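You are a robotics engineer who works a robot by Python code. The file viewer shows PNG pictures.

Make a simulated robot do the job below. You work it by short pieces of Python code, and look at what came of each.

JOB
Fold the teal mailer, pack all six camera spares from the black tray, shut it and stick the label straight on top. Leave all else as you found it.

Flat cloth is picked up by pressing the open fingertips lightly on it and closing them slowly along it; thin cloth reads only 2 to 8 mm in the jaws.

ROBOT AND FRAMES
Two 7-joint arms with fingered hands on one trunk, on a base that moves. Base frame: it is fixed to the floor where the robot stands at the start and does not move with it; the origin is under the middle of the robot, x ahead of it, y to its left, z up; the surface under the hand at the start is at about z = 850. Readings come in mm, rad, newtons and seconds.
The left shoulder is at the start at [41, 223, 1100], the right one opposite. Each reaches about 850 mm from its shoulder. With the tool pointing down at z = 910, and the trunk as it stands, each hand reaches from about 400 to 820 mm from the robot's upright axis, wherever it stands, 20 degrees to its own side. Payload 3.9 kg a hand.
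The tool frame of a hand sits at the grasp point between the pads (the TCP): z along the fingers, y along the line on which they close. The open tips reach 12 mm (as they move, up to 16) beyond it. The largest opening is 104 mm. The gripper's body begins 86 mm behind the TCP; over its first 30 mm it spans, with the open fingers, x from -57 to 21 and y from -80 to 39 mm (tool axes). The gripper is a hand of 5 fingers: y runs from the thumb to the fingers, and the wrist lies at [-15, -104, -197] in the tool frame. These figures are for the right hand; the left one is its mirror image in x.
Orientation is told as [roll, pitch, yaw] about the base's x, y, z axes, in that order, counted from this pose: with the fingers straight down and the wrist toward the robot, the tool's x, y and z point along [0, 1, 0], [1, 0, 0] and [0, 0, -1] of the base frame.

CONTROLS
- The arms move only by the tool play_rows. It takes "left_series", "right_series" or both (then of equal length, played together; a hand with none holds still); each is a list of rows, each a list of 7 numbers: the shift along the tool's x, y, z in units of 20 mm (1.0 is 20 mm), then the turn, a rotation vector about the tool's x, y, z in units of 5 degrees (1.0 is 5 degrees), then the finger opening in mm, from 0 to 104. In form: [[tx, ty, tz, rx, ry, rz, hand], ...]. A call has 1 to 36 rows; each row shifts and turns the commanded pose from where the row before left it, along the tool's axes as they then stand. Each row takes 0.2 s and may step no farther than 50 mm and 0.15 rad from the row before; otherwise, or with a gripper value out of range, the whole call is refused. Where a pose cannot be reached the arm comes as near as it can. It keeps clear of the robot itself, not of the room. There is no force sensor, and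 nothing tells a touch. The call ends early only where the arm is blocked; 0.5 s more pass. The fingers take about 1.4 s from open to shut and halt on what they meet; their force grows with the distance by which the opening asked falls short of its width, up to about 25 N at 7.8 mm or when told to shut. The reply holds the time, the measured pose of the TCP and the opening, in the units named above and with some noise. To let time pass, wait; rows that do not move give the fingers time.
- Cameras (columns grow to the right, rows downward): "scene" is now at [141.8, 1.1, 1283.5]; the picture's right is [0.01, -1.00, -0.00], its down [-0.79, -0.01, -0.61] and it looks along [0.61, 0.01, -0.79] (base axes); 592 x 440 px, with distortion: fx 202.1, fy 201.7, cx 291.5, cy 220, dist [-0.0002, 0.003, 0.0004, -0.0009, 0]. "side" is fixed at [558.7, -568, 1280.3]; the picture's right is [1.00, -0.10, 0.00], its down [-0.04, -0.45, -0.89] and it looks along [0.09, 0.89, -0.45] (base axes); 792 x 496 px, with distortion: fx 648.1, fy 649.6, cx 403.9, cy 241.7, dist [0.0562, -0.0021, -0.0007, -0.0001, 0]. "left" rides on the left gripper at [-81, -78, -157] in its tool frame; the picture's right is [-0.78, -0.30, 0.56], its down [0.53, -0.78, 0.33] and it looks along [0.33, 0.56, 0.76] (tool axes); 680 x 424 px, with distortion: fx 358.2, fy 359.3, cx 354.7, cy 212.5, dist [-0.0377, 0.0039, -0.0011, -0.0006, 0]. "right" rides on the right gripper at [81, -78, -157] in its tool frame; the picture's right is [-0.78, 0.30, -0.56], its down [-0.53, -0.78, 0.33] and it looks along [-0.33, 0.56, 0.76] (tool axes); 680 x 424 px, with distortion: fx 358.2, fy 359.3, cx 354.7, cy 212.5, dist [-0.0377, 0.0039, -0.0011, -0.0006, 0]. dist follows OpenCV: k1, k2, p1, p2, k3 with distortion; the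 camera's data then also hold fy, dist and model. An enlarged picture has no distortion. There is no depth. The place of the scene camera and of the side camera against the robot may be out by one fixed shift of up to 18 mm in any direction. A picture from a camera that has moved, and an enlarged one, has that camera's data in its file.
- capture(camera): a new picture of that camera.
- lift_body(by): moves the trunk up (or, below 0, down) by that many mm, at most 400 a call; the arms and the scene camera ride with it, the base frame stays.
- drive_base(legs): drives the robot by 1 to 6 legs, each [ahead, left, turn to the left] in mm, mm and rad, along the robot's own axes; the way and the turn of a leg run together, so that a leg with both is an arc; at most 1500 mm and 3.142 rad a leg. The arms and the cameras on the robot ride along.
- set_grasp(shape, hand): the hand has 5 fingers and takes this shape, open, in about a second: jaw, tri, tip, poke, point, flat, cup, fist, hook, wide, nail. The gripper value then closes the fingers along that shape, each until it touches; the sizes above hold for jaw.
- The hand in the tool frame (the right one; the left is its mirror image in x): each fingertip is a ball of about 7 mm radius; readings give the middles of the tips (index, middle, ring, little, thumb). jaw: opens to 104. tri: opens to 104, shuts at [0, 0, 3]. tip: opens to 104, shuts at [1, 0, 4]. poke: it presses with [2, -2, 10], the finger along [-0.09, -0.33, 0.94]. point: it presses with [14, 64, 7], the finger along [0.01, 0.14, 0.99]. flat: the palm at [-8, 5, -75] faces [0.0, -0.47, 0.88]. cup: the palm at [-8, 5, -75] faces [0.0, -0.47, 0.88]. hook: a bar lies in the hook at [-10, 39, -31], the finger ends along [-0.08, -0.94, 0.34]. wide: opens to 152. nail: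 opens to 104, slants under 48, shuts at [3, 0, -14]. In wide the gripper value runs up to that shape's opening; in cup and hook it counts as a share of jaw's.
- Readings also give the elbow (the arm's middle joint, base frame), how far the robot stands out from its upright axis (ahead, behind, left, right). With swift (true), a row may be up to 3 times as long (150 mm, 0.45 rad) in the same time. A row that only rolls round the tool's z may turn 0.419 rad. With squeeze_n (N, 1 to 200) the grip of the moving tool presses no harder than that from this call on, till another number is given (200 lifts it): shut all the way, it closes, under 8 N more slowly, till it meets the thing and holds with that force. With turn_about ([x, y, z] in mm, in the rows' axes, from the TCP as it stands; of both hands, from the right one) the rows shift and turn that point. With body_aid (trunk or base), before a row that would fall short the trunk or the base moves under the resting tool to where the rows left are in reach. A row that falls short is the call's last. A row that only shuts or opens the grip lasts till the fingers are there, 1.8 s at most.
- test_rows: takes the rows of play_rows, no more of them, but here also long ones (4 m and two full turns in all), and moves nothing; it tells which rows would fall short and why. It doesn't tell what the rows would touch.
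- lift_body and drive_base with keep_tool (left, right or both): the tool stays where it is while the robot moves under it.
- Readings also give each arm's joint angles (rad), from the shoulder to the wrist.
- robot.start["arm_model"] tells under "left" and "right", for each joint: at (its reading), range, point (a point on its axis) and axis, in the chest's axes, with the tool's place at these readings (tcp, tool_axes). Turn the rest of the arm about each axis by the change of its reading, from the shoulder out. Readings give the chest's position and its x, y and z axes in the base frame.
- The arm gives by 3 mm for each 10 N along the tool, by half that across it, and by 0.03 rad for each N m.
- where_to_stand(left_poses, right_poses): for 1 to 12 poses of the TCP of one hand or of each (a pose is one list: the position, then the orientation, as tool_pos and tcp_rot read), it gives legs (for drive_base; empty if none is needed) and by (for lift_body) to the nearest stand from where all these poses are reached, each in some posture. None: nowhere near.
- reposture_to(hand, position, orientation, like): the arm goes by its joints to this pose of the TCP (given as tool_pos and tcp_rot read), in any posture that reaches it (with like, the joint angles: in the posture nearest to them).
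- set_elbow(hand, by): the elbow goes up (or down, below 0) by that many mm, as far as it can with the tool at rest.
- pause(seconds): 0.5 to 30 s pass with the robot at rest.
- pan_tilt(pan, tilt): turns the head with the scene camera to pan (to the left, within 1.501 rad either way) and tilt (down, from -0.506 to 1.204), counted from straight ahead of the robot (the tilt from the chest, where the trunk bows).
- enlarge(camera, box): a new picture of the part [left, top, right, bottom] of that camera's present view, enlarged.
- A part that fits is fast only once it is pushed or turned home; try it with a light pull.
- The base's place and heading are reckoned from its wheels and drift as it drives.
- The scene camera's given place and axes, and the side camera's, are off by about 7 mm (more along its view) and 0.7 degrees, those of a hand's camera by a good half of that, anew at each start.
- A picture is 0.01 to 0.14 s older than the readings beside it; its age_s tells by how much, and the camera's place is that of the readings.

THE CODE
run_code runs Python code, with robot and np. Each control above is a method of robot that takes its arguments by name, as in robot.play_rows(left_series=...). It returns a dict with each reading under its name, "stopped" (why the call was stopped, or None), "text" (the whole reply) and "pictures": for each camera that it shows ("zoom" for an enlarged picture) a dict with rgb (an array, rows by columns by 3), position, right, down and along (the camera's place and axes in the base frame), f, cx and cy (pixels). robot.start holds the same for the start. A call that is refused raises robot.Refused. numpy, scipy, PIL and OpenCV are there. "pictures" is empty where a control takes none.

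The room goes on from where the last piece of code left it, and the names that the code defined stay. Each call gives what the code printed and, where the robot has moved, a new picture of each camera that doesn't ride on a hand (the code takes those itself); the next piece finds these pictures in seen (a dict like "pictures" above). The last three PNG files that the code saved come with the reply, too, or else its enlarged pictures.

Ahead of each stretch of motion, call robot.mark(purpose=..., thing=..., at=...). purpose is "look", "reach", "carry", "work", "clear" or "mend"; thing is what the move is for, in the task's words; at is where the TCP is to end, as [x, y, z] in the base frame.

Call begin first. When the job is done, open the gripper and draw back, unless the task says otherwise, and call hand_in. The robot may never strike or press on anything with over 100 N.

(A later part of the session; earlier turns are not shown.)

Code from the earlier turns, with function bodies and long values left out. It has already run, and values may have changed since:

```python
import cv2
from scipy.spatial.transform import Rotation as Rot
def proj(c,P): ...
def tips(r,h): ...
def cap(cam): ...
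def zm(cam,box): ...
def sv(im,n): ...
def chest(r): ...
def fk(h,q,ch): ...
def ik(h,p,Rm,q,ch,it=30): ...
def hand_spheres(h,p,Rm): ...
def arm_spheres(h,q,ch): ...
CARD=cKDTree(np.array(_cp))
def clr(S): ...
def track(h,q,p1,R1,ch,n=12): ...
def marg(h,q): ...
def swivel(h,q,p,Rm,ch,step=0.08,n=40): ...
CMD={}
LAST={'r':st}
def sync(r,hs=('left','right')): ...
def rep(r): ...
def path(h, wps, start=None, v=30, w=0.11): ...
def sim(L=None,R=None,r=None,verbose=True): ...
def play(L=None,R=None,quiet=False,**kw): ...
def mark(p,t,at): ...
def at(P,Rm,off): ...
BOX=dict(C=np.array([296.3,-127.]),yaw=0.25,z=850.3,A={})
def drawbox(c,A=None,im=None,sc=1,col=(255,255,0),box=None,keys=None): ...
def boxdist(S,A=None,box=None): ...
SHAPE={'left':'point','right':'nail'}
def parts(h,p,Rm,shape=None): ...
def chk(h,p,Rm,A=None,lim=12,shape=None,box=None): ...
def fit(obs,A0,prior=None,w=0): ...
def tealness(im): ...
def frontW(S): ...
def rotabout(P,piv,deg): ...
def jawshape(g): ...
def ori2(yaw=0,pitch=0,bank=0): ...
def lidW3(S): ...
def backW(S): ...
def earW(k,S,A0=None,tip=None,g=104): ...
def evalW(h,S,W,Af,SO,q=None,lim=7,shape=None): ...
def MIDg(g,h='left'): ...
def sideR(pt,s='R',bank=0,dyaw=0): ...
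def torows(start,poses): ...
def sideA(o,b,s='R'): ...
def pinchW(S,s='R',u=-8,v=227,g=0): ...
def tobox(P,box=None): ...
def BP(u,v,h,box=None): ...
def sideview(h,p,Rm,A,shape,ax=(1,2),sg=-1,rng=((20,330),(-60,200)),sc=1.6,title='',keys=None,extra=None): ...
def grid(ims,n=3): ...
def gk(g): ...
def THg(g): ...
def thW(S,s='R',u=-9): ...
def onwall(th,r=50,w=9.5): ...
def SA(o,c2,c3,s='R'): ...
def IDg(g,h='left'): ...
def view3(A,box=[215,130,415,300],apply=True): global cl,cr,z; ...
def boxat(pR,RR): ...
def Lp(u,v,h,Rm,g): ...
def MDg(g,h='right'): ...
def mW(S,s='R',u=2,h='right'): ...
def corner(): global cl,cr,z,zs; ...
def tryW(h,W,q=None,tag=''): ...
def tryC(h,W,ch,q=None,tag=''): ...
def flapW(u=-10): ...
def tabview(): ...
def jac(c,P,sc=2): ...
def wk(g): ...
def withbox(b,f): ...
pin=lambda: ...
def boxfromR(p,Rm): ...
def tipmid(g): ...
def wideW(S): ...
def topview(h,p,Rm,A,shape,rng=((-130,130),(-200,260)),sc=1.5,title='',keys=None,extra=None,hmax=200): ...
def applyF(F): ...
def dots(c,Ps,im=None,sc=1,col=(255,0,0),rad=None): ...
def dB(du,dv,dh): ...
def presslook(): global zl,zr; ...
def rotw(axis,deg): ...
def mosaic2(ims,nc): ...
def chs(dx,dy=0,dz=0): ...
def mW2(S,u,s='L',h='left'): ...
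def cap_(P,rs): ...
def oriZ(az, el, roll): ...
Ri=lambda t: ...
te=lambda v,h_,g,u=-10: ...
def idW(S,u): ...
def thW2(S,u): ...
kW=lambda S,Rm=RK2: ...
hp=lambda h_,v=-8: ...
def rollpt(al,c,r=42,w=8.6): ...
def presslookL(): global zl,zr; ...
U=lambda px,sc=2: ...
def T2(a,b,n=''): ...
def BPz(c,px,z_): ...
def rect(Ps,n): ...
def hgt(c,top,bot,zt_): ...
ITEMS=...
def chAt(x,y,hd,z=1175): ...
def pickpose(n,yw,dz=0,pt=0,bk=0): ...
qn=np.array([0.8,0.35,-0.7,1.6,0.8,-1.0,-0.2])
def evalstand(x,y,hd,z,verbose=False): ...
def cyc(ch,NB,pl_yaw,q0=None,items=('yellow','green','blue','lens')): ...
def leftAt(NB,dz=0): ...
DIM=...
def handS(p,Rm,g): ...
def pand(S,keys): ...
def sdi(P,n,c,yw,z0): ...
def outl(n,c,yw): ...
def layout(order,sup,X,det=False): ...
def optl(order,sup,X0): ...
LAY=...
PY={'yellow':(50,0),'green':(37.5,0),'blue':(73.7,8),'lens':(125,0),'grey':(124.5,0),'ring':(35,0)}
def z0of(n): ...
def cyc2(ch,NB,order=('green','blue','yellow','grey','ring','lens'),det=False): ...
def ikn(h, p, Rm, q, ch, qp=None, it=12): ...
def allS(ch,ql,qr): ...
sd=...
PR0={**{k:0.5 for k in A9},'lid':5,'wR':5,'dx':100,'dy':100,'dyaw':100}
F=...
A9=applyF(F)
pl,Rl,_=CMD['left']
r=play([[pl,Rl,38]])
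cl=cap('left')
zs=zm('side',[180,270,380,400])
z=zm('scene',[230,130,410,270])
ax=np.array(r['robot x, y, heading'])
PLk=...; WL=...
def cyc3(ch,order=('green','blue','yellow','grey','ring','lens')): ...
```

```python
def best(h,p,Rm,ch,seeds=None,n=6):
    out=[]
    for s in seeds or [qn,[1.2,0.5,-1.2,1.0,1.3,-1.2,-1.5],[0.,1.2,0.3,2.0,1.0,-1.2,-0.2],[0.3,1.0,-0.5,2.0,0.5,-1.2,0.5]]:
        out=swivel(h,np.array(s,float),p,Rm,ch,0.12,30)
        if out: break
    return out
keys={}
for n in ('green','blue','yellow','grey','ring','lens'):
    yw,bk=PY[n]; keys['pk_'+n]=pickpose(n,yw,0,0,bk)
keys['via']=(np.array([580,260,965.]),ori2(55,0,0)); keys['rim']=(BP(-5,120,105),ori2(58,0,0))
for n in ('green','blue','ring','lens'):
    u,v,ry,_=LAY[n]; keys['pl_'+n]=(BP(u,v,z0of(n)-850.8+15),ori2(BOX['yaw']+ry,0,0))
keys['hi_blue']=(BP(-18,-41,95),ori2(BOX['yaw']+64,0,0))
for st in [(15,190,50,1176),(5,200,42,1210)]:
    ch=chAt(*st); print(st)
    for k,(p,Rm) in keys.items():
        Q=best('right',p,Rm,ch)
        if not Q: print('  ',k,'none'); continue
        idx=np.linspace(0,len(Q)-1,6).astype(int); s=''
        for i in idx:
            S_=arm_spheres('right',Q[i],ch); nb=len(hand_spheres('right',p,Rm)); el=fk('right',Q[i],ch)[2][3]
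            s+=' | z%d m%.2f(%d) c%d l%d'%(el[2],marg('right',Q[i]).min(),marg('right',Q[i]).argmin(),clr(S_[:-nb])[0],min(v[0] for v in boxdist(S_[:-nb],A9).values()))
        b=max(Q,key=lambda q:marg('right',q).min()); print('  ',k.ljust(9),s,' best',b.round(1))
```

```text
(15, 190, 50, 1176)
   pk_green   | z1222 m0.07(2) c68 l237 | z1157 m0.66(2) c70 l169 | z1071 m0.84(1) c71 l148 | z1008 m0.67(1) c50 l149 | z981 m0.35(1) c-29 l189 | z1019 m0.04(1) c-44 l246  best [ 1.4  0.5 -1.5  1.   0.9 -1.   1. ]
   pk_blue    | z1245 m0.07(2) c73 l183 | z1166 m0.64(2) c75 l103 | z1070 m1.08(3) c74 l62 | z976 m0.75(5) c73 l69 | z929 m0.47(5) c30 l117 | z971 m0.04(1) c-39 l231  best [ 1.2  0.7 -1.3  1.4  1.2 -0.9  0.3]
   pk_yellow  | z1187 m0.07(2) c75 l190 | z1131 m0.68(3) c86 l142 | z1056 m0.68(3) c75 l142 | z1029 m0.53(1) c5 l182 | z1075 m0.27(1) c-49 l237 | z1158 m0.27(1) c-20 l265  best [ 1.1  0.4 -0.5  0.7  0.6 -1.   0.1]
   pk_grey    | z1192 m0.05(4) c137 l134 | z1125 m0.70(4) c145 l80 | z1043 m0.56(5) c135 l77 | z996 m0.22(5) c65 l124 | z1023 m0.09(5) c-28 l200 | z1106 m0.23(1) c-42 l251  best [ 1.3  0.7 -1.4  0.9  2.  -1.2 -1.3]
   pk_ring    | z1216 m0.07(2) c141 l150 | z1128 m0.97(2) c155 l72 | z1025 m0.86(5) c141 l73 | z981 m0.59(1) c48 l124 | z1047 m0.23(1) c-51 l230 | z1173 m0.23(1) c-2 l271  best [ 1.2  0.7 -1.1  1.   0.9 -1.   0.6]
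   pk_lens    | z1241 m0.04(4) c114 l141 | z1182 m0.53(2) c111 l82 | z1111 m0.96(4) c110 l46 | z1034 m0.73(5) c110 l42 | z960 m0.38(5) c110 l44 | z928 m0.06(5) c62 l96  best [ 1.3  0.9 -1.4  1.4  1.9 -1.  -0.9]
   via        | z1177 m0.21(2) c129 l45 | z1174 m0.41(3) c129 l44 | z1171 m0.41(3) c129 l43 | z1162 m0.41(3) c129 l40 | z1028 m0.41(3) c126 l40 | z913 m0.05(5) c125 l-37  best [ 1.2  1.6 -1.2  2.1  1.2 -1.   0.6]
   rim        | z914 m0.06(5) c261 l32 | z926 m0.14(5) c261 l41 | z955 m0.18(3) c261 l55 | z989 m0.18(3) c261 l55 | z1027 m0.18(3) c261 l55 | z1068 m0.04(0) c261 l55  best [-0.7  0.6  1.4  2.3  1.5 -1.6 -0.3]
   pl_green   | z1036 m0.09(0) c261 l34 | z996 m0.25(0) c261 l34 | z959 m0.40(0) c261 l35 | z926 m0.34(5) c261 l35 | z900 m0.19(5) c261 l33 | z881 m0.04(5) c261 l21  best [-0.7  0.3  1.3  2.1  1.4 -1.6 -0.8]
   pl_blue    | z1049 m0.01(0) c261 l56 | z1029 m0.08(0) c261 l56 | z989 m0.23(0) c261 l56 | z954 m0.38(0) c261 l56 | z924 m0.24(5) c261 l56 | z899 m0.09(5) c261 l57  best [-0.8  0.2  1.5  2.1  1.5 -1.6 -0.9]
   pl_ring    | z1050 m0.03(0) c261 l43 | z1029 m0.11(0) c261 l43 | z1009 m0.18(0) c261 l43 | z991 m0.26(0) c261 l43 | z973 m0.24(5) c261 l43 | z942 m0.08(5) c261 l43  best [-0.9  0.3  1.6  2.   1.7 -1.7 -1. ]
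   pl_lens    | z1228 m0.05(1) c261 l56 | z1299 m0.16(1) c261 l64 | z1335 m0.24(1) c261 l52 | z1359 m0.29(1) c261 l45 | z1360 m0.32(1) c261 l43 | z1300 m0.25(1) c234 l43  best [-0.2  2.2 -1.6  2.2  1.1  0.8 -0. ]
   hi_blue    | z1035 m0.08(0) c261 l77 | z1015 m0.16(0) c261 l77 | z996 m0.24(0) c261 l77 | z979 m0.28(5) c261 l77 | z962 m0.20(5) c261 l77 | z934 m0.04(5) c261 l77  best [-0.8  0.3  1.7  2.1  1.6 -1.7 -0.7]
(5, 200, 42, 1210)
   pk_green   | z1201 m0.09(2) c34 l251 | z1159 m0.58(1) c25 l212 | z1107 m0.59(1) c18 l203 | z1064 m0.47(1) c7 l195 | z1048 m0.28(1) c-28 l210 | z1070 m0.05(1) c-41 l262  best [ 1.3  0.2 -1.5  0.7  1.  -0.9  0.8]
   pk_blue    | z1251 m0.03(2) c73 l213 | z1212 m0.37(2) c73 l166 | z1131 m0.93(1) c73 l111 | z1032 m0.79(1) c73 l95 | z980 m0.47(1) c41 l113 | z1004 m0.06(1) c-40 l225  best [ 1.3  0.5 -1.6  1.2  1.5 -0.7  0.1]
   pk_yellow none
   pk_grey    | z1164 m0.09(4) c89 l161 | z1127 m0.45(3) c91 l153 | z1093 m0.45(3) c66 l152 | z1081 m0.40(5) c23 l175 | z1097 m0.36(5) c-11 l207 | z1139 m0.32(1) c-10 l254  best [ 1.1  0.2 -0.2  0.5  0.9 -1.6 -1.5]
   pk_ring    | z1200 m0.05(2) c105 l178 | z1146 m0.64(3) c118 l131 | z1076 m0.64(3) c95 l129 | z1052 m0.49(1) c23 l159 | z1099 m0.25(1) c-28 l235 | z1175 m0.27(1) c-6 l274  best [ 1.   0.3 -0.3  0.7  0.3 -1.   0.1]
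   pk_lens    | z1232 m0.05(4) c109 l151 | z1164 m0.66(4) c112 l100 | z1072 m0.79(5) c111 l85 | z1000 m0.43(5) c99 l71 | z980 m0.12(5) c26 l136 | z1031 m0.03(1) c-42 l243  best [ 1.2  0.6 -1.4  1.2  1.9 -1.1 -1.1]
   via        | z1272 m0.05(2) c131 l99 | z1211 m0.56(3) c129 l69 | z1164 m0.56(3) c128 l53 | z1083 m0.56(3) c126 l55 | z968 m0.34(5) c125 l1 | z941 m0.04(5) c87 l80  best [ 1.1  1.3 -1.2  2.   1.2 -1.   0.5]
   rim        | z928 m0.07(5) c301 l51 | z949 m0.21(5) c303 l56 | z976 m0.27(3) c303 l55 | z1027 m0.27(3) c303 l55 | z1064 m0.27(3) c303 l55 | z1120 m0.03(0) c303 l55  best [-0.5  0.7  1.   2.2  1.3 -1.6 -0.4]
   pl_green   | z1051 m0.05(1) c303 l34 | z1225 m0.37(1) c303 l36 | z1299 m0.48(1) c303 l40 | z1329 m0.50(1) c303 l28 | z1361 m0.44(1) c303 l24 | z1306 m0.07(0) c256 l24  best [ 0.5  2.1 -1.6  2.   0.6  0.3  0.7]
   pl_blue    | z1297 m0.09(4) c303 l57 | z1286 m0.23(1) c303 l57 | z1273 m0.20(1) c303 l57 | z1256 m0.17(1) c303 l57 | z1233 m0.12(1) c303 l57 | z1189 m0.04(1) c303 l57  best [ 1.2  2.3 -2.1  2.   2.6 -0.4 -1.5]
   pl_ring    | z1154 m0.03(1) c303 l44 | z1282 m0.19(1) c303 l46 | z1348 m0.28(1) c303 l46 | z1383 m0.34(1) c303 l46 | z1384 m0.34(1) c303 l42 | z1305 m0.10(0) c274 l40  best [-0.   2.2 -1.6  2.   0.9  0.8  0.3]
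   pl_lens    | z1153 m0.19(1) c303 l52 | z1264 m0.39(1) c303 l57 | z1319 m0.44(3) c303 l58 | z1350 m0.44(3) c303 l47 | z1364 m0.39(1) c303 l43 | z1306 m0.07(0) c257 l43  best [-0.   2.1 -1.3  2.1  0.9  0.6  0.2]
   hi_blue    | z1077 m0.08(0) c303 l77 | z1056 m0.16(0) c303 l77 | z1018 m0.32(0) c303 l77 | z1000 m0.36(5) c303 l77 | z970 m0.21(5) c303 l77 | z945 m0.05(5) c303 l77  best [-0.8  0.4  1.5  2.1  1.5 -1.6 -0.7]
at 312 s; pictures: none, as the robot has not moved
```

```python
DISP=np.array([[x,y,z] for x in np.linspace(604,750,16) for y in np.linspace(245,368,13) for z in (925,)]+[[x,y,z] for x in (634,749) for y in np.linspace(245,368,13) for z in (870,890,910)]+[[x,y,z] for y in (248,366) for x in np.linspace(634,749,13) for z in (870,890,910)])
from scipy.spatial import cKDTree
DT=cKDTree(DISP)
def placepose(n,dz=0,bk=0):
    u,v,ry,_=LAY[n]; Rm=ori2(BOX['yaw']+ry,0,bk); P=BP(u,v,0); P[2]=z0of(n)+DIM[n][4]+dz
    return at(P,Rm,[-3,0,3]),Rm
def cycW(n):
    yw,bk=PY[n]; pk=pickpose(n,yw,0,0,bk); up=pickpose(n,yw,45,0,bk); pp=placepose(n,0,bk); py=BOX['yaw']+LAY[n][2]
    via=(np.array([570,270,965.]),ori2((yw+py)/2,0,bk)); hi=(np.r_[pp[0][:2],945],pp[1])
    return [via,up,pk],[up,via,(BP(-5,130,108),pp[1]),hi,pp],[hi,(BP(-5,130,108),pp[1])]
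def runsim(ch,q0,order,verbose=False):
    q=np.array(q0); p,Rm,_,_=fk('right',q,ch); st=[p,Rm,60]; out=[]; pre=[]
    for n in order:
        a,b,c=cycW(n)
        for nm,W in (('to',pre+a),('fro',b)):
            X=path('right',[(*w,60) for w in W],start=st,v=45,w=0.14); st=X[-1]; mm=(9,);mc=999;ml=999;me=0;dq=0
            for i,x in enumerate(X):
                q1,e=ik('right',x[0],x[1],q,ch); dq=max(dq,np.abs(q1-q).max()); q=q1; m=marg('right',q); mm=min(mm,(round(float(m.min()),2),int(m.argmin()))); me=max(me,e)
                S_=arm_spheres('right',q,ch); mc=min(mc,clr(S_)[0])
                if i%2==0 or i==len(X)-1: ml=min(ml,min(v[0] for k,v in boxdist(S_,A9).items()))
            out.append('%s-%s m%.2f(%d) c%d l%d e%d dq%.1f z%d'%(n[:3],nm,*mm,mc,ml,me,dq,fk('right',q,ch)[2][3][2]))
            if verbose: print(out[-1],q.round(1))
        pre=c
    return out
q0=np.array(r['right_joint angles']); ORD=('green','blue','yellow','grey','ring','lens')
for st in [(15,190,50,1176),(15,190,50,1230),(10,205,44,1176)]:
    print(st); runsim(chAt(*st),q0,ORD,True)
```

```text
(15, 190, 50, 1176)
gre-to m0.22(3) c38 l30 e0 dq0.3 z1023 [ 1.1  0.3 -0.8  1.   0.4 -1.2  0.7]
gre-fro m0.13(3) c38 l11 e0 dq0.5 z943 [-0.7  0.3  1.3  2.1  1.4 -1.6 -0.8]
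blu-to m0.16(3) c18 l14 e0 dq0.5 z995 [ 0.9  0.6 -0.7  1.4  1.  -1.2  0.1]
blu-fro m0.18(5) c18 l22 e0 dq0.5 z947 [-0.7  0.2  1.5  2.   1.5 -1.7 -0.9]
yel-to m0.01(1) c52 l23 e125 dq0.4 z1265 [-1.1  2.6  0.5  1.   2.1 -0.4  0.4]
yel-fro m0.01(1) c51 l33 e93 dq0.3 z1367 [ 0.5  2.4 -2.   2.   0.6  0.7  0.5]
gre-to m0.01(1) c120 l30 e67 dq0.2 z1264 [-1.1  2.6  0.4  1.   0.2  0.9  1.4]
gre-fro m0.01(1) c120 l13 e35 dq0.2 z1313 [ 0.9  2.4 -1.8  2.1 -0.2  0.4  1.4]
rin-to m0.01(1) c47 l16 e59 dq0.5 z1264 [-1.1  2.6  0.4  1.1  1.8 -0.4  0.9]
rin-fro m0.01(1) c46 l32 e21 dq0.2 z1380 [ 0.5  2.4 -2.   2.   0.6  0.7  0.5]
len-to m0.01(1) c66 l30 e0 dq0.2 z1265 [-1.1  2.6  0.5  1.4  0.   0.6  1.5]
len-fro m0.01(1) c66 l16 e0 dq0.5 z1339 [ 0.7  2.3 -1.9  2.2  0.1  0.4  0.8]
(15, 190, 50, 1230)
gre-to m0.22(3) c34 l52 e0 dq0.2 z1055 [ 1.   0.3 -0.7  0.9  0.3 -1.1  0.6]
gre-fro m0.14(0) c34 l11 e0 dq0.3 z1049 [-0.9  0.4  1.1  2.   1.4 -1.2 -0.8]
blu-to m0.01(1) c27 l14 e102 dq0.4 z1325 [-1.1  2.6  0.5  1.4  2.3 -0.1 -0. ]
blu-fro m0.01(1) c27 l22 e63 dq0.6 z1300 [ 1.2  2.4 -2.2  1.9  2.8 -0.5 -1.7]
yel-to m0.01(1) c52 l23 e187 dq1.2 z1324 [-1.1  2.6  0.5  1.   2.2 -0.2  0.4]
yel-fro m0.01(1) c51 l33 e151 dq0.4 z1368 [ 0.8  2.3 -2.1  2.   0.4  0.6  0.6]
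gre-to m0.01(1) c120 l30 e131 dq0.2 z1323 [-1.1  2.6  0.3  1.   0.3  0.8  1.2]
gre-fro m0.01(1) c120 l13 e95 dq0.2 z1339 [ 0.9  2.2 -2.   2.   0.1  0.3  1. ]
rin-to m0.01(1) c47 l16 e131 dq0.3 z1323 [-1.1  2.6  0.3  1.1  1.7 -0.2  1. ]
rin-fro m0.01(1) c46 l32 e89 dq0.3 z1370 [ 0.9  2.4 -2.1  2.   0.2  0.5  0.8]
len-to m0.01(1) c66 l30 e63 dq0.2 z1324 [-1.1  2.6  0.4  1.4  0.2  0.6  1.3]
len-fro m0.01(1) c66 l19 e24 dq0.2 z1335 [ 0.9  2.2 -2.1  2.1 -0.   0.3  0.9]
(10, 205, 44, 1176)
gre-to m0.23(3) c38 l37 e0 dq0.5 z1033 [ 1.1  0.2 -0.8  0.9  0.4 -1.2  0.6]
gre-fro m0.20(3) c38 l11 e0 dq0.5 z949 [-0.7  0.5  1.2  2.1  1.4 -1.5 -0.8]
blu-to m0.21(3) c18 l14 e0 dq0.5 z995 [ 0.9  0.4 -0.7  1.3  1.  -1.2  0. ]
blu-fro m0.20(5) c18 l22 e0 dq0.6 z949 [-0.7  0.4  1.4  1.9  1.5 -1.7 -0.8]
yel-to m0.01(1) c52 l23 e152 dq0.5 z1267 [-1.1  2.6  0.6  0.9  2.1 -0.4  0.3]
yel-fro m0.01(1) c51 l33 e122 dq0.4 z1279 [ 1.1  2.5 -1.9  2.   2.6 -0.7 -1.7]
gre-to m0.01(1) c120 l29 e128 dq0.3 z1268 [-1.1  2.6  0.7  1.   2.9 -0.9 -1.6]
gre-fro m0.01(1) c120 l13 e95 dq0.3 z1280 [ 1.   2.3 -1.7  2.   2.6 -0.5 -1.4]
rin-to m0.01(1) c55 l16 e98 dq1.2 z1265 [-1.1  2.6  0.5  1.   1.8 -0.4  0.8]
rin-fro m0.01(1) c46 l32 e66 dq0.4 z1296 [ 1.1  2.5 -1.8  2.   2.7 -0.7 -1.7]
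len-to m0.01(1) c66 l24 e49 dq0.2 z1267 [-1.1  2.6  0.7  1.4  2.9 -0.7 -1.5]
len-fro m0.01(1) c66 l9 e11 dq0.3 z1292 [ 1.   2.3 -1.8  2.1  2.7 -0.5 -1.7]
at 312 s; pictures: none, as the robot has not moved
```

```python
def rtest(st,order,W=None):
    ch=chAt(*st); ch0=chest(r); Rz=Rot.from_euler('z',st[2]-np.degrees(r['robot x, y, heading'][2]),degrees=True).as_matrix()
    p,Rm,_=CMD['right']; s=[ch[0]+Rz@(p-ch0[0]),Rz@Rm,0]
    if W is None:
        W=[];pre=[]
        for n in order:
            a,b,c=cycW(n); W+=pre+a+b; pre=c
        W+=pre+cycW('yellow')[0]
    X=[[w[0],w[1],0] for w in W]
    L=np.linalg.norm(np.diff([s[0]]+[x[0] for x in X],axis=0),axis=1).sum()
    try: t=robot.test_rows(right_series=torows(s,X))['text']
    except robot.Refused as e: t=str(e)
    print(st,order,len(X),round(L),t.split('right fingertips')[0][:600])
for st in [(15,190,50,1174),(10,205,44,1174)]:
    for o in (('green',),('blue',),('lens',)): rtest(st,o)
```

```text
(15, 190, 50, 1174) ('green',) 13 2014 every row is in reach

(15, 190, 50, 1174) ('blue',) 13 2086 every row is in reach

(15, 190, 50, 1174) ('lens',) 13 1785 every row is in reach

(10, 205, 44, 1174) ('green',) 13 2046 every row is in reach

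(10, 205, 44, 1174) ('blue',) 13 2118 every row is in reach

(10, 205, 44, 1174) ('lens',) 13 1817 every row is in reach
at 312 s; pictures: scene, side
```

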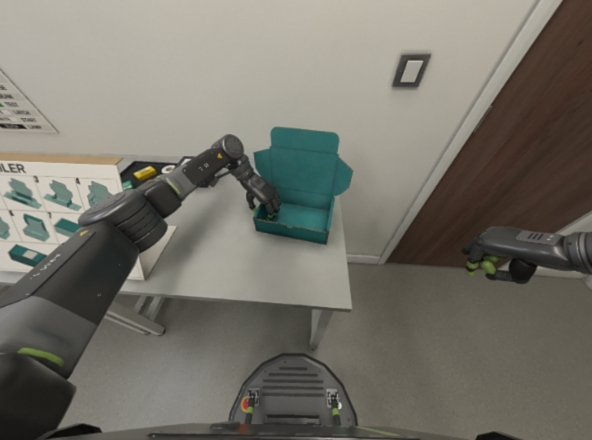

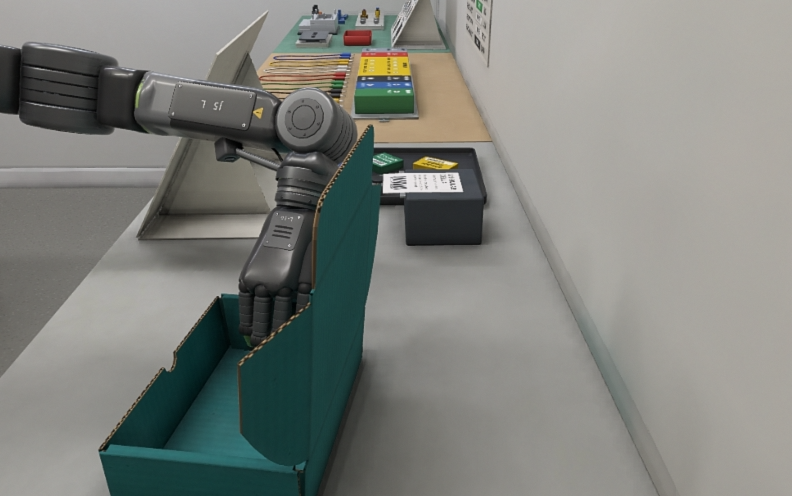

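```python
mark('clear','teal mailer',PLk[0])
r=play(WL)
mark('reach','camera spares',CMD['right'][0])
r=robot.set_grasp(shape='jaw',hand='right'); LAST['r']=r; SHAPE['right']='j104'; CMD['right'][2]=104; SHAPE['left']='j38'; rep(r)
ql=np.array(r['left_joint angles']); qr=np.array(r['right_joint angles'])
def allS(ch,ql,qr):
    out={}
    for h,qq in (('left',ql),('right',qr)):
        p,Rm,_,_=fk(h,qq,ch); out[h]=np.vstack([arm_spheres(h,qq,ch)]+list(parts(h,p,Rm).values()))
    return out
for x,y,hd in [(-87,-86,a) for a in (0,10,20,30,40,47)]+[(-87+102*t,-86+286*t,47) for t in (.25,.5,.75,1)]:
    S=allS(chAt(x,y,hd,1174),ql,qr)
    print(round(x),round(y),hd,{h:(clr(S[h]),round(min(v[0] for v in boxdist(S[h],A9).values()))) for h in S})
z=zm('scene',[230,120,410,260]); sv(drawbox(z,A9,sc=2,keys=['base','lid']),'a.png')
zs=zm('side',[150,260,380,410]); sv(cv2.resize(zs['rgb'],None,fx=2,fy=2,interpolation=cv2.INTER_CUBIC),'b.png')
```

```text
t 315.6 stopped None
  left [253.9  26.8 963.3] err [-1.1  1.8 -1.7] [ 0.1  0.3 -0.3] g 38.5 q [1.06, 1.08, -1.08, 2.13, -1.22, 0.97, 2.4] clr (104, 507, 175)
  right [ 210.2 -454.9  983.7] err [ 1.6  1.1 -0.6] [-0. -0. -0.] g 0.0 q [-0.31, 0.99, 0.78, 2.3, 1.52, -1.56, -0.22] clr (701, 539, 999)
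t 316.5 stopped None
  left [253.9  26.7 963.3] err [-1.1  1.7 -1.7] [ 0.1  0.3 -0.3] g 38.5 q [1.06, 1.08, -1.08, 2.13, -1.22, 0.97, 2.4] clr (104, 507, 175)
  right [ 210.1 -454.9  983.6] err [ 1.5  1.1 -0.7] [0. 0. 0.] g 94.6 q [-0.31, 0.99, 0.78, 2.3, 1.52, -1.56, -0.22] clr (701, 539, 999)
-87 -86 0 {'left': ((104, 507, 98), 125), 'right': ((701, 512, 999), 253)}
-87 -86 10 {'left': ((107, 552, 98), 156), 'right': ((654, 457, 999), 177)}
-87 -86 20 {'left': ((151, 589, 111), 206), 'right': ((580, 417, 999), 105)}
-87 -86 30 {'left': ((162, 635, 999), 268), 'right': ((503, 391, 123), 58)}
-87 -86 40 {'left': ((169, 690, 999), 333), 'right': ((420, 375, 123), 58)}
-87 -86 47 {'left': ((192, 732, 999), 378), 'right': ((360, 357, 123), 57)}
-62 -14 47 {'left': ((161, 711, 999), 400), 'right': ((293, 336, 123), 58)}
-36 57 47 {'left': ((143, 690, 999), 434), 'right': ((231, 315, 91), 61)}
-10 128 47 {'left': ((126, 669, 999), 476), 'right': ((178, 294, 91), 32)}
15 200 47 {'left': ((108, 648, 129), 525), 'right': ((140, 274, 91), 24)}
at 317 s; pictures: scene, side, a.png, b.png
```

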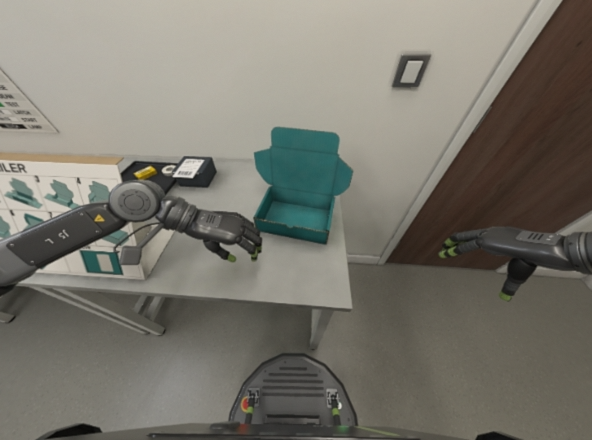

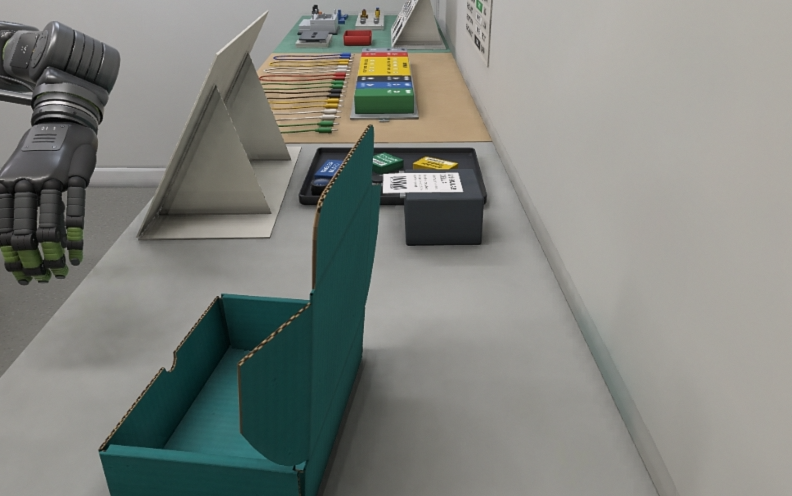

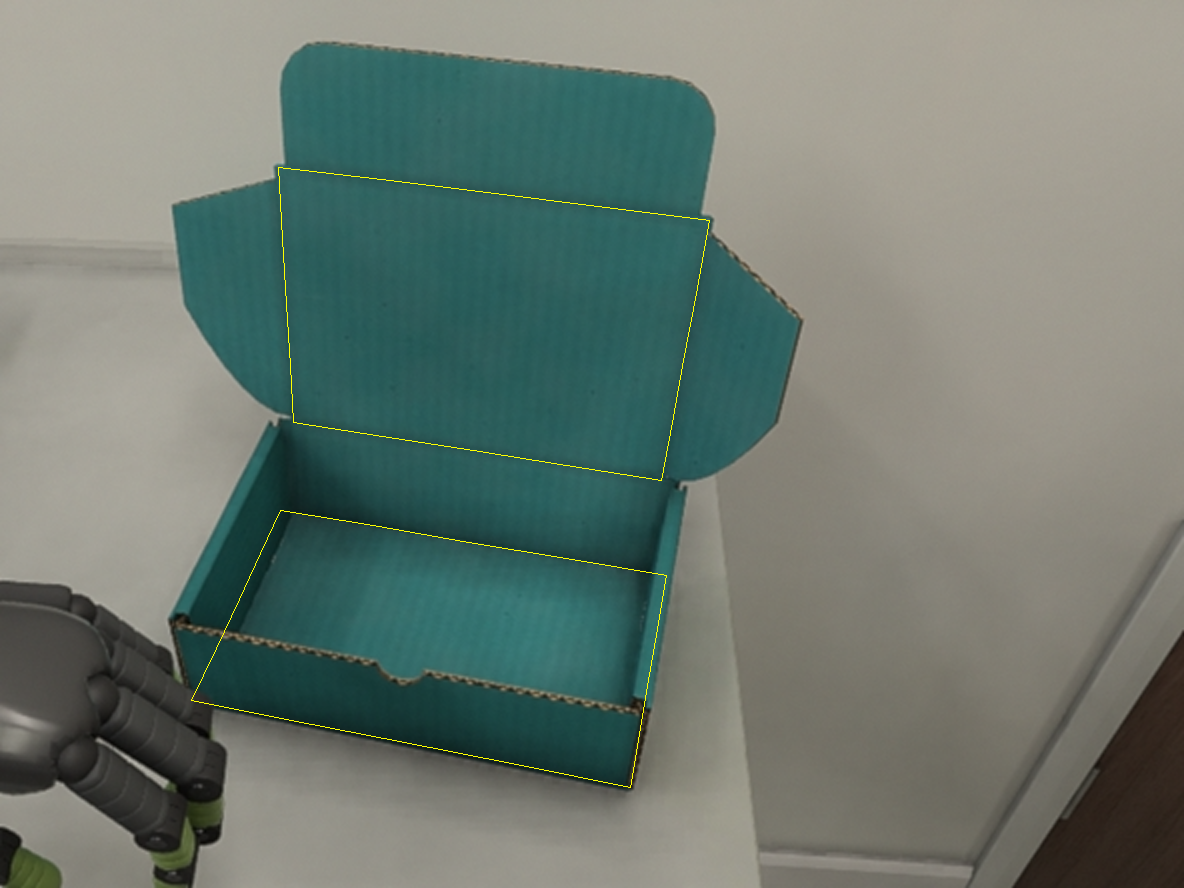

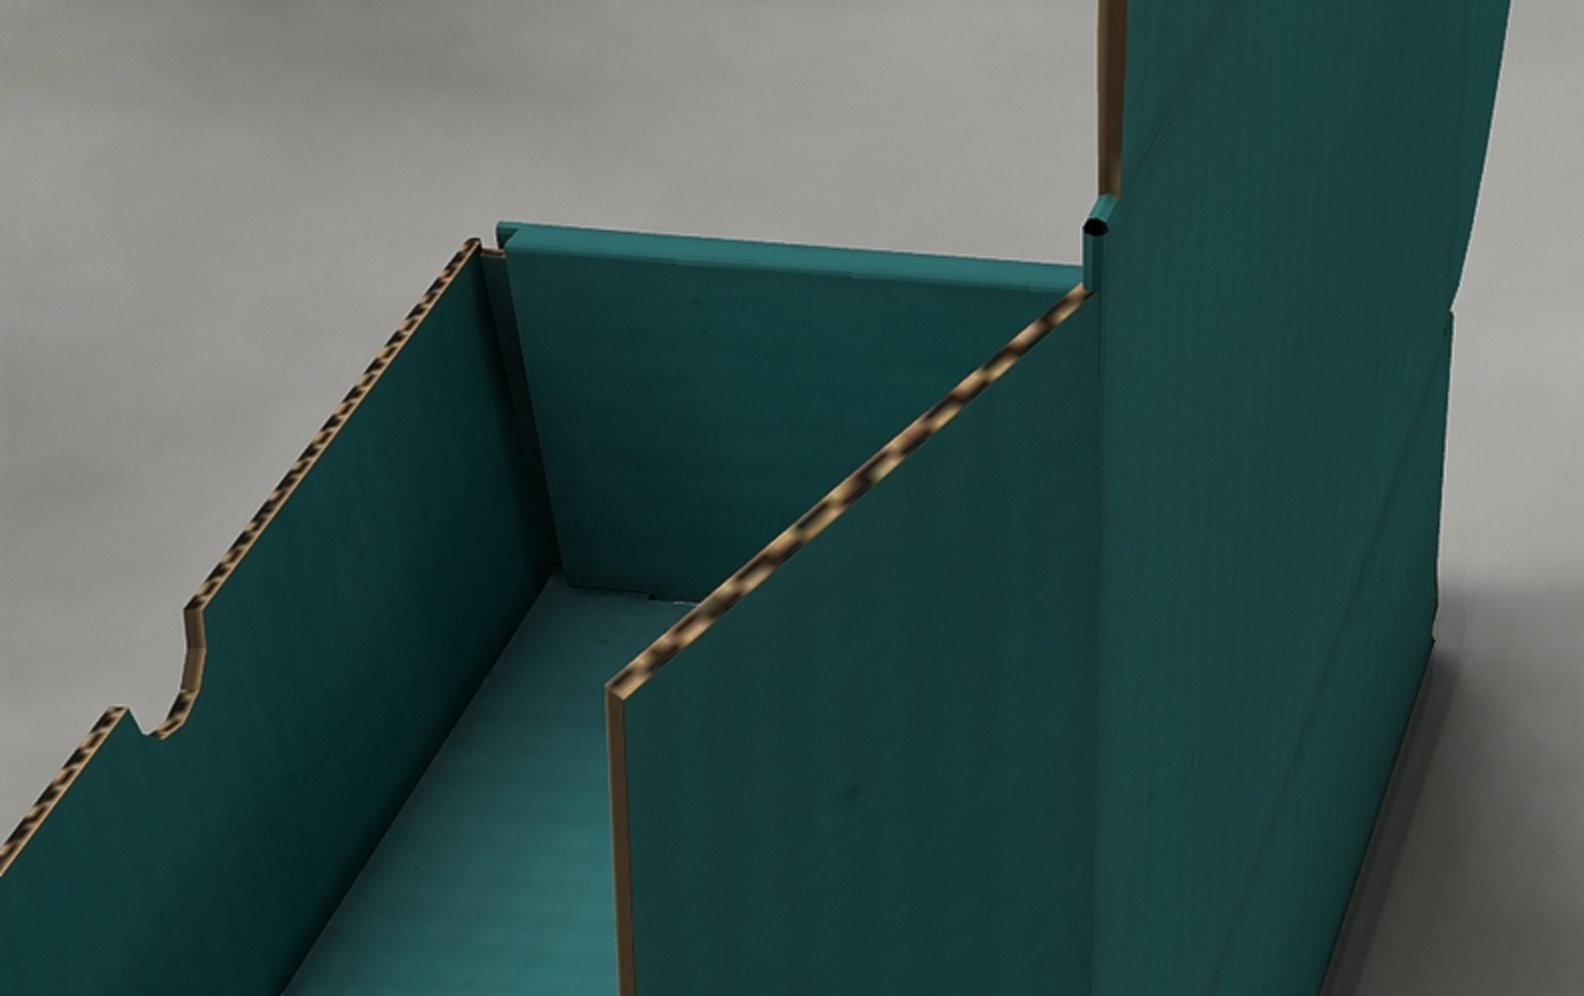

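```python
x0,y0,h0=-89.,-85.5,r['robot x, y, heading'][2]; hd=np.radians(47); d=np.array([15-x0,200-y0])
legs=[[0,0,hd-h0],[float(d@[np.cos(hd),np.sin(hd)]),float(d@[-np.sin(hd),np.cos(hd)]),0]]; print(legs)
mark('reach','camera spares in the black tray',[490,160,984])
r=robot.drive_base(legs=legs); LAST['r']=r; sync(r); rep(r); print(r['robot x, y, heading'],r['chest position'],r['right_elbow'],r['stands out'])
cr=cap('right'); im=cv2.resize(cr['rgb'],None,fx=2,fy=2,interpolation=cv2.INTER_CUBIC); sv(im,'a.png')
```

```text
[[0, 0, np.float64(0.8223047484373349)], [279.729311258773, 118.64974682944958, 0]]
t 321.4 stopped None
  left [176.9 526.9 963.7] err [0. 0. 0.] [0. 0. 0.] g 38.5 q [1.06, 1.08, -1.07, 2.13, -1.21, 0.97, 2.4] clr (138, 650, 175)
  right [496.  160.8 982.8] err [0. 0. 0.] [0. 0. 0.] g 98.0 q [-0.31, 0.99, 0.78, 2.3, 1.52, -1.56, -0.22] clr (149, 267, 91)
[23.9, 199.9, 0.808] [11.1, 188.5, 1173.9] [376.8, -162.9, 1010.2] [411.0, 374.0, 577.0, 578.0]
at 321 s; pictures: scene, side, a.png
```

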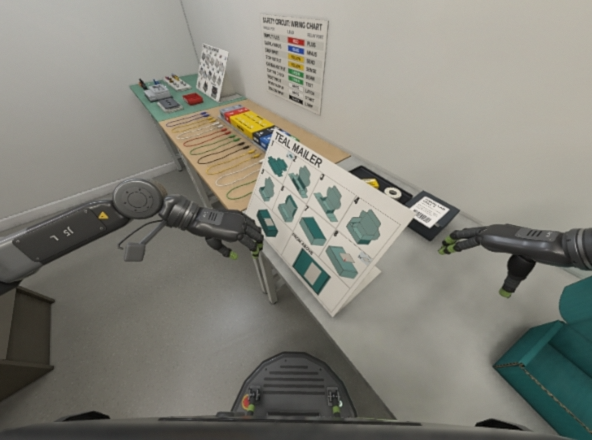

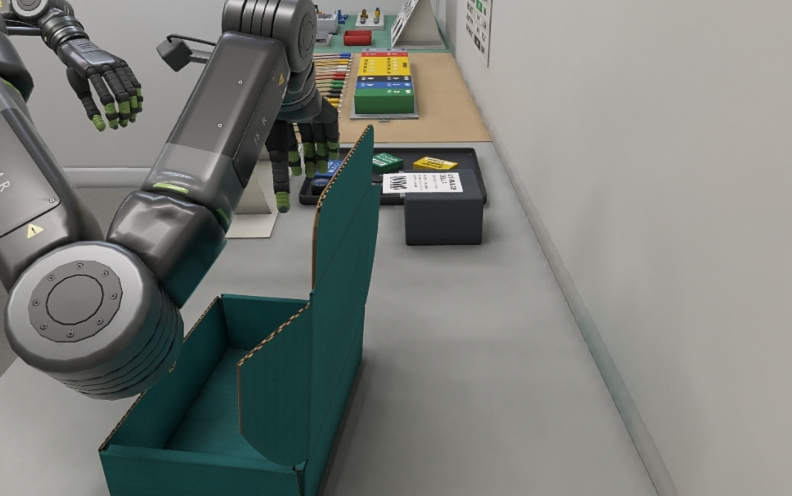

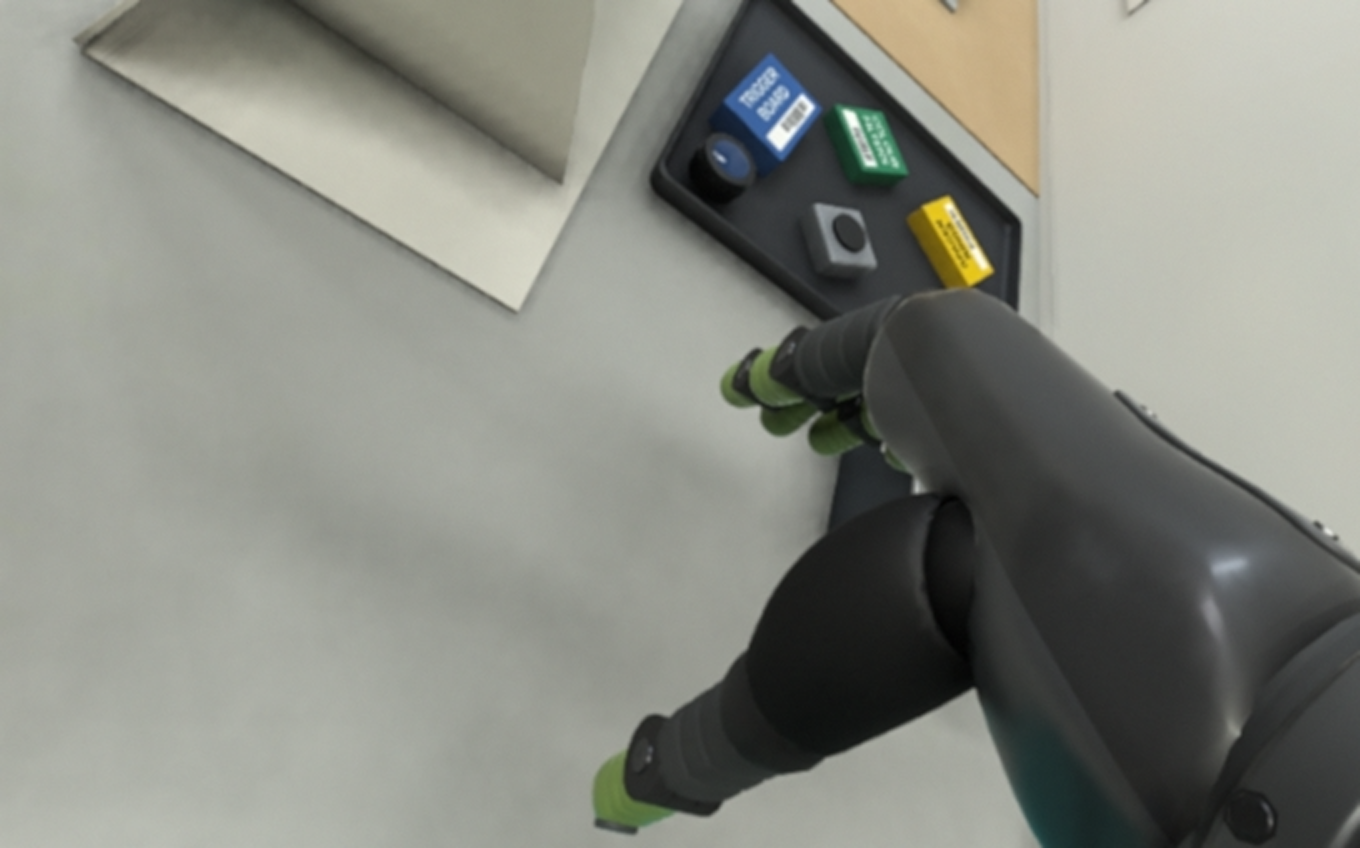

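```python
def itemtop(n,it=None):
    it=it or ITEMS[n]; y=np.radians(it['yaw'] or 0); Rz=np.array([[np.cos(y),-np.sin(y)],[np.sin(y),np.cos(y)]])
    if it['yaw'] is None: t=np.linspace(0,2*np.pi,24,endpoint=False); Q=np.c_[np.cos(t),np.sin(t)]*it['w']/2
    else: Q=np.array([[1,1],[-1,1],[-1,-1],[1,-1]])*[it['w']/2,it['l']/2]
    return np.c_[np.array(it['c'])+Q@Rz.T,np.full(len(Q),it['top'])]
def poly(c,P,im,sc,col=(255,0,255)):
    u=((proj(c,P)+0.5)*sc-0.5)
    if np.abs(u).max()<5000: cv2.polylines(im,[np.round(u).astype(np.int32)],True,col,1)
    return im
def drawitems(c,sc=2,names=None):
    im=np.ascontiguousarray(cv2.resize(c['rgb'],None,fx=sc,fy=sc,interpolation=cv2.INTER_CUBIC))
    for n in names or ITEMS: poly(c,itemtop(n),im,sc)
    return im
zr=zm('right',[310,0,530,170]); sv(drawitems(zr,2),'a.png')
z=zm('scene',[472,270,592,440]); sv(drawbox(z,A9,sc=2),'b.png')
zd=zm('scene',[340,150,480,255]); im=drawitems(zd,2); poly(zd,np.array([[603.5,274,925],[608.8,350.6,925],[722.7,343,925],[716.8,267.1,925]]),im,2); sv(im,'c.png')
print(zr['rgb'].shape,z['rgb'].shape,zd['rgb'].shape)
```

```text
(423, 680, 3) (444, 592, 3) (444, 592, 3)
at 321 s; pictures: a.png, b.png, c.png
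```

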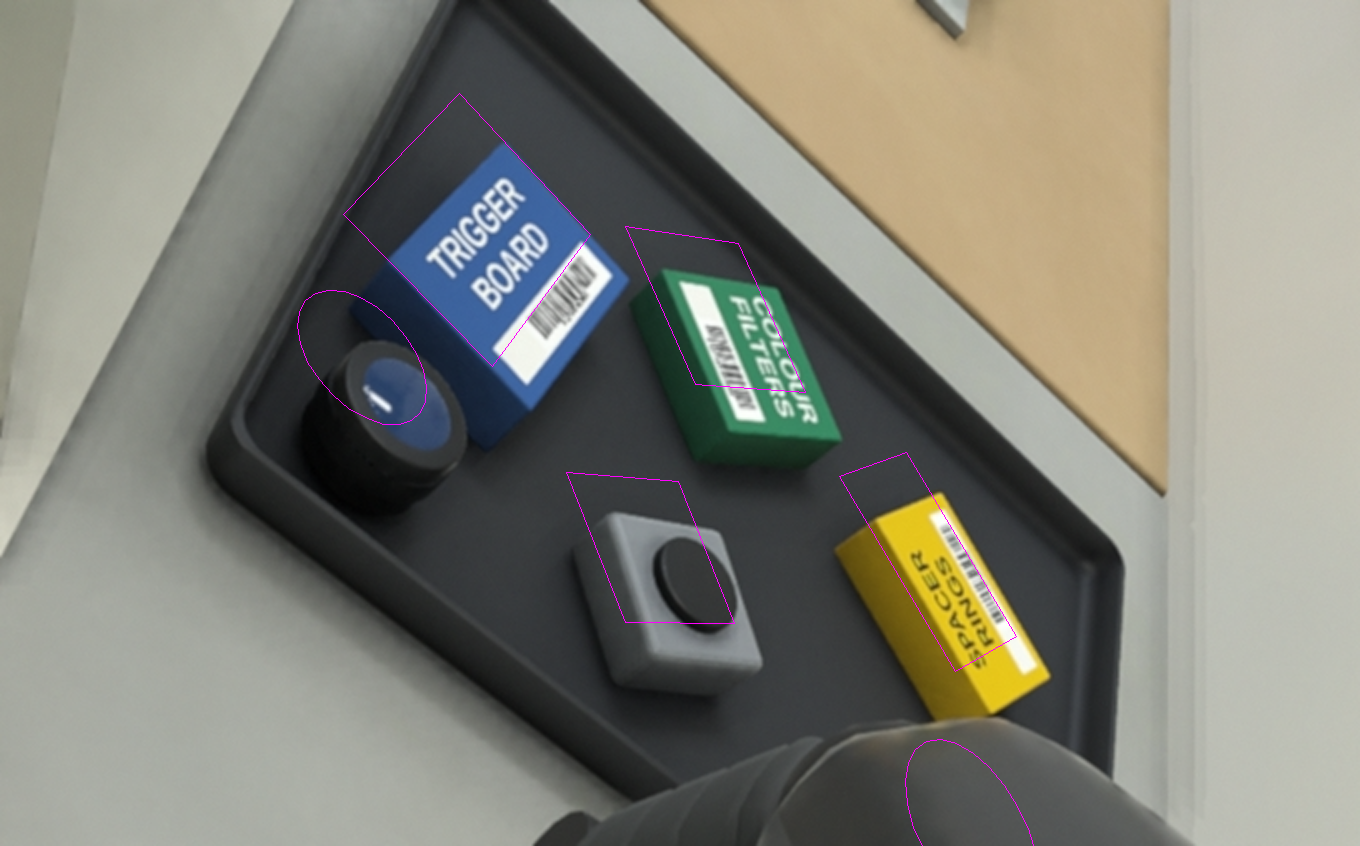

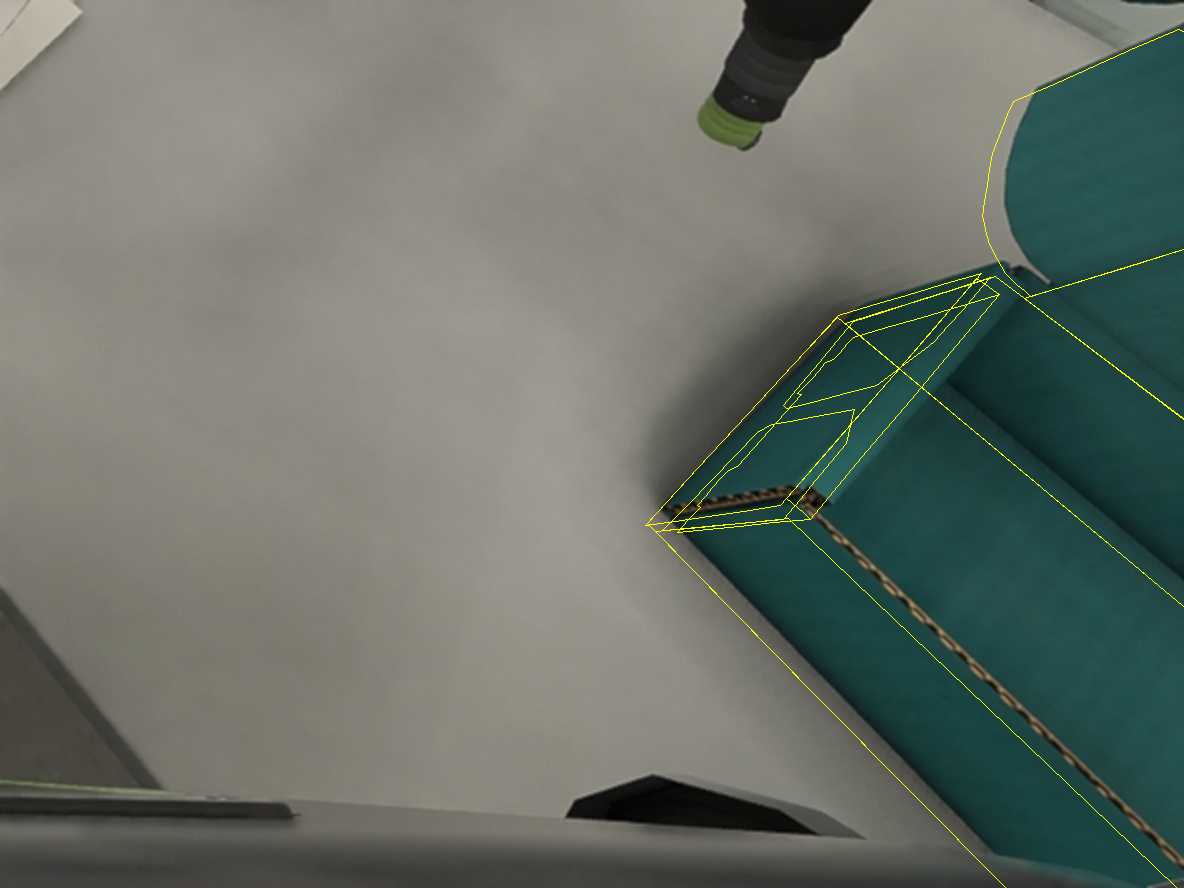

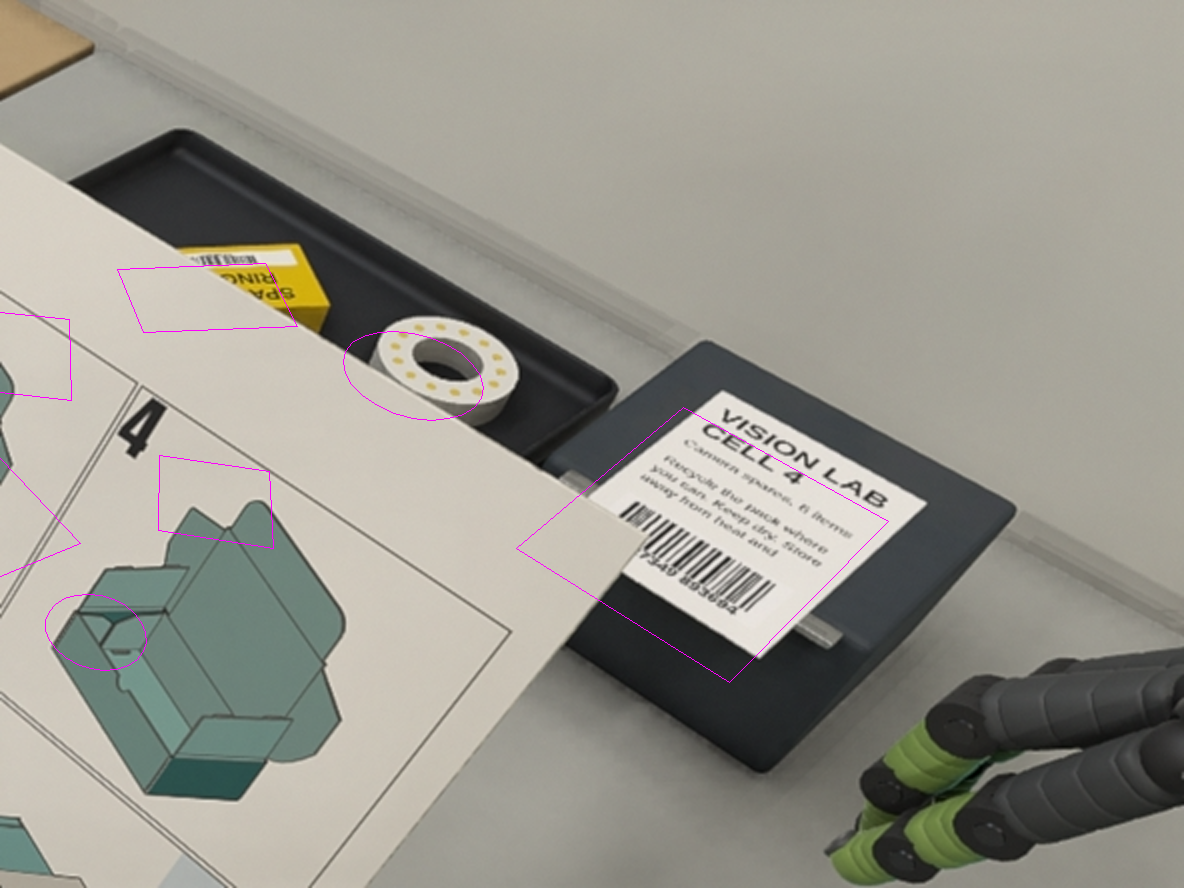

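```python
def near(c,n,px,sc=2):
    P=itemtop(n); u=(proj(c,P)+0.5)*sc-0.5; return P[np.argmin(np.linalg.norm(u-px,axis=1))]
obs=[]
for n,old,new in [('blue',(460,94),(504,144)),('blue',(590,235),(628,277)),('blue',(492,366),(531,411)),('blue',(344,214),(387,263)),
  ('green',(626,227),(664,270)),('green',(738,243),(778,288)),('green',(804,392),(841,439)),('green',(696,384),(730,433)),
  ('yellow',(840,476),(874,520)),('yellow',(906,452),(942,493)),('yellow',(1016,636),(1050,677)),('yellow',(956,671),(990,713))]:
    obs.append((zr,near(zr,n,old),new,n))
obs+=[(zd,np.array([722.7,343,925]),(724,390),'lab'),(zd,np.array([716.8,267.1,925]),(926,503),'lab'),(zd,np.array([603.5,274,925]),(760,658),'lab'),(zd,near(zd,'yellow',(266,263)),(299,244),'y2'),(zd,near(zd,'yellow',(297,326)),(330,305),'y2'),(zd,np.array([739,442.5,868]),(448,360),'ring')]
for c,P,px,n in obs: print(n,P.round(0),(BPz(c,px,P[2])-P)[:2].round(1))
print('card corner',proj(zd,np.array([400,303,1112.]))*2)
Fb=fit([(z,2,[('base',-73.5,113.3,663,511),('oL',-73.5,177.7,796,487),('base',73.5,105,945,382),('lid',138.5,101.3,1050,286),('wL',202,156.5,1035,89)])],{**A9,'dx':5,'dy':0,'dyaw':0},prior={**PR0,'dyaw':2,'lid':1,'wR':1})
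print(type(CARD),CARD.data.shape,CARD.data.min(0),CARD.data.max(0))
print('card corner at z1112',BPz(zd,(650,532),1112))
```

```text
blue [519. 570. 874.] [16.9 -6.2]
blue [569. 555. 874.] [15.  -5.6]
blue [547. 478. 874.] [14.1 -5.8]
blue [497. 493. 874.] [14.7 -5.8]
green [583. 576. 870.] [16.3 -5.6]
green [626. 609. 870.] [18.2 -5.4]
green [659. 566. 870.] [16.4 -8. ]
green [616. 533. 870.] [14.9 -8.8]
yellow [672. 537. 872.] [15.8 -7. ]
yellow [701. 571. 872.] [17.1 -5.9]
yellow [754. 527. 872.] [16.4 -6.7]
yellow [725. 493. 872.] [16.1 -6.6]
lab [723. 343. 925.] [20.9 -6.2]
lab [717. 267. 925.] [19.1 -5.8]
lab [604. 274. 925.] [17.4 -2.7]
y2 [754. 527. 872.] [23.8 -2.8]
y2 [725. 493. 872.] [23.7 -2.3]
ring [739. 442. 868.] [19.9 -6. ]
card corner [[597.602 565.586]]
{'back': 85.8, 'lid': -1.4, 'front': 86.8, 'oR': 90.0, 'sR': 84.0, 'iR': 96.0, 'eBR': 90.0, 'eFR': 90.0, 'eFL': 90.0, 'eBL': 90.0, 'oL': 89.8, 'sL': 84.0, 'iL': 96.0, 'wR': 31.5, 'dx': 7.2, 'dy': -3.9, 'dyaw': -1.1} rms 11.34 max 28.0
<class 'scipy.spatial._ckdtree.cKDTree'> (825, 3) [249.6 303.3 850. ] [ 466.75  674.62 1116.  ]
card corner at z1112 [ 416.675  300.2   1112.   ]
at 321 s; pictures: none, as the robot has not moved
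```

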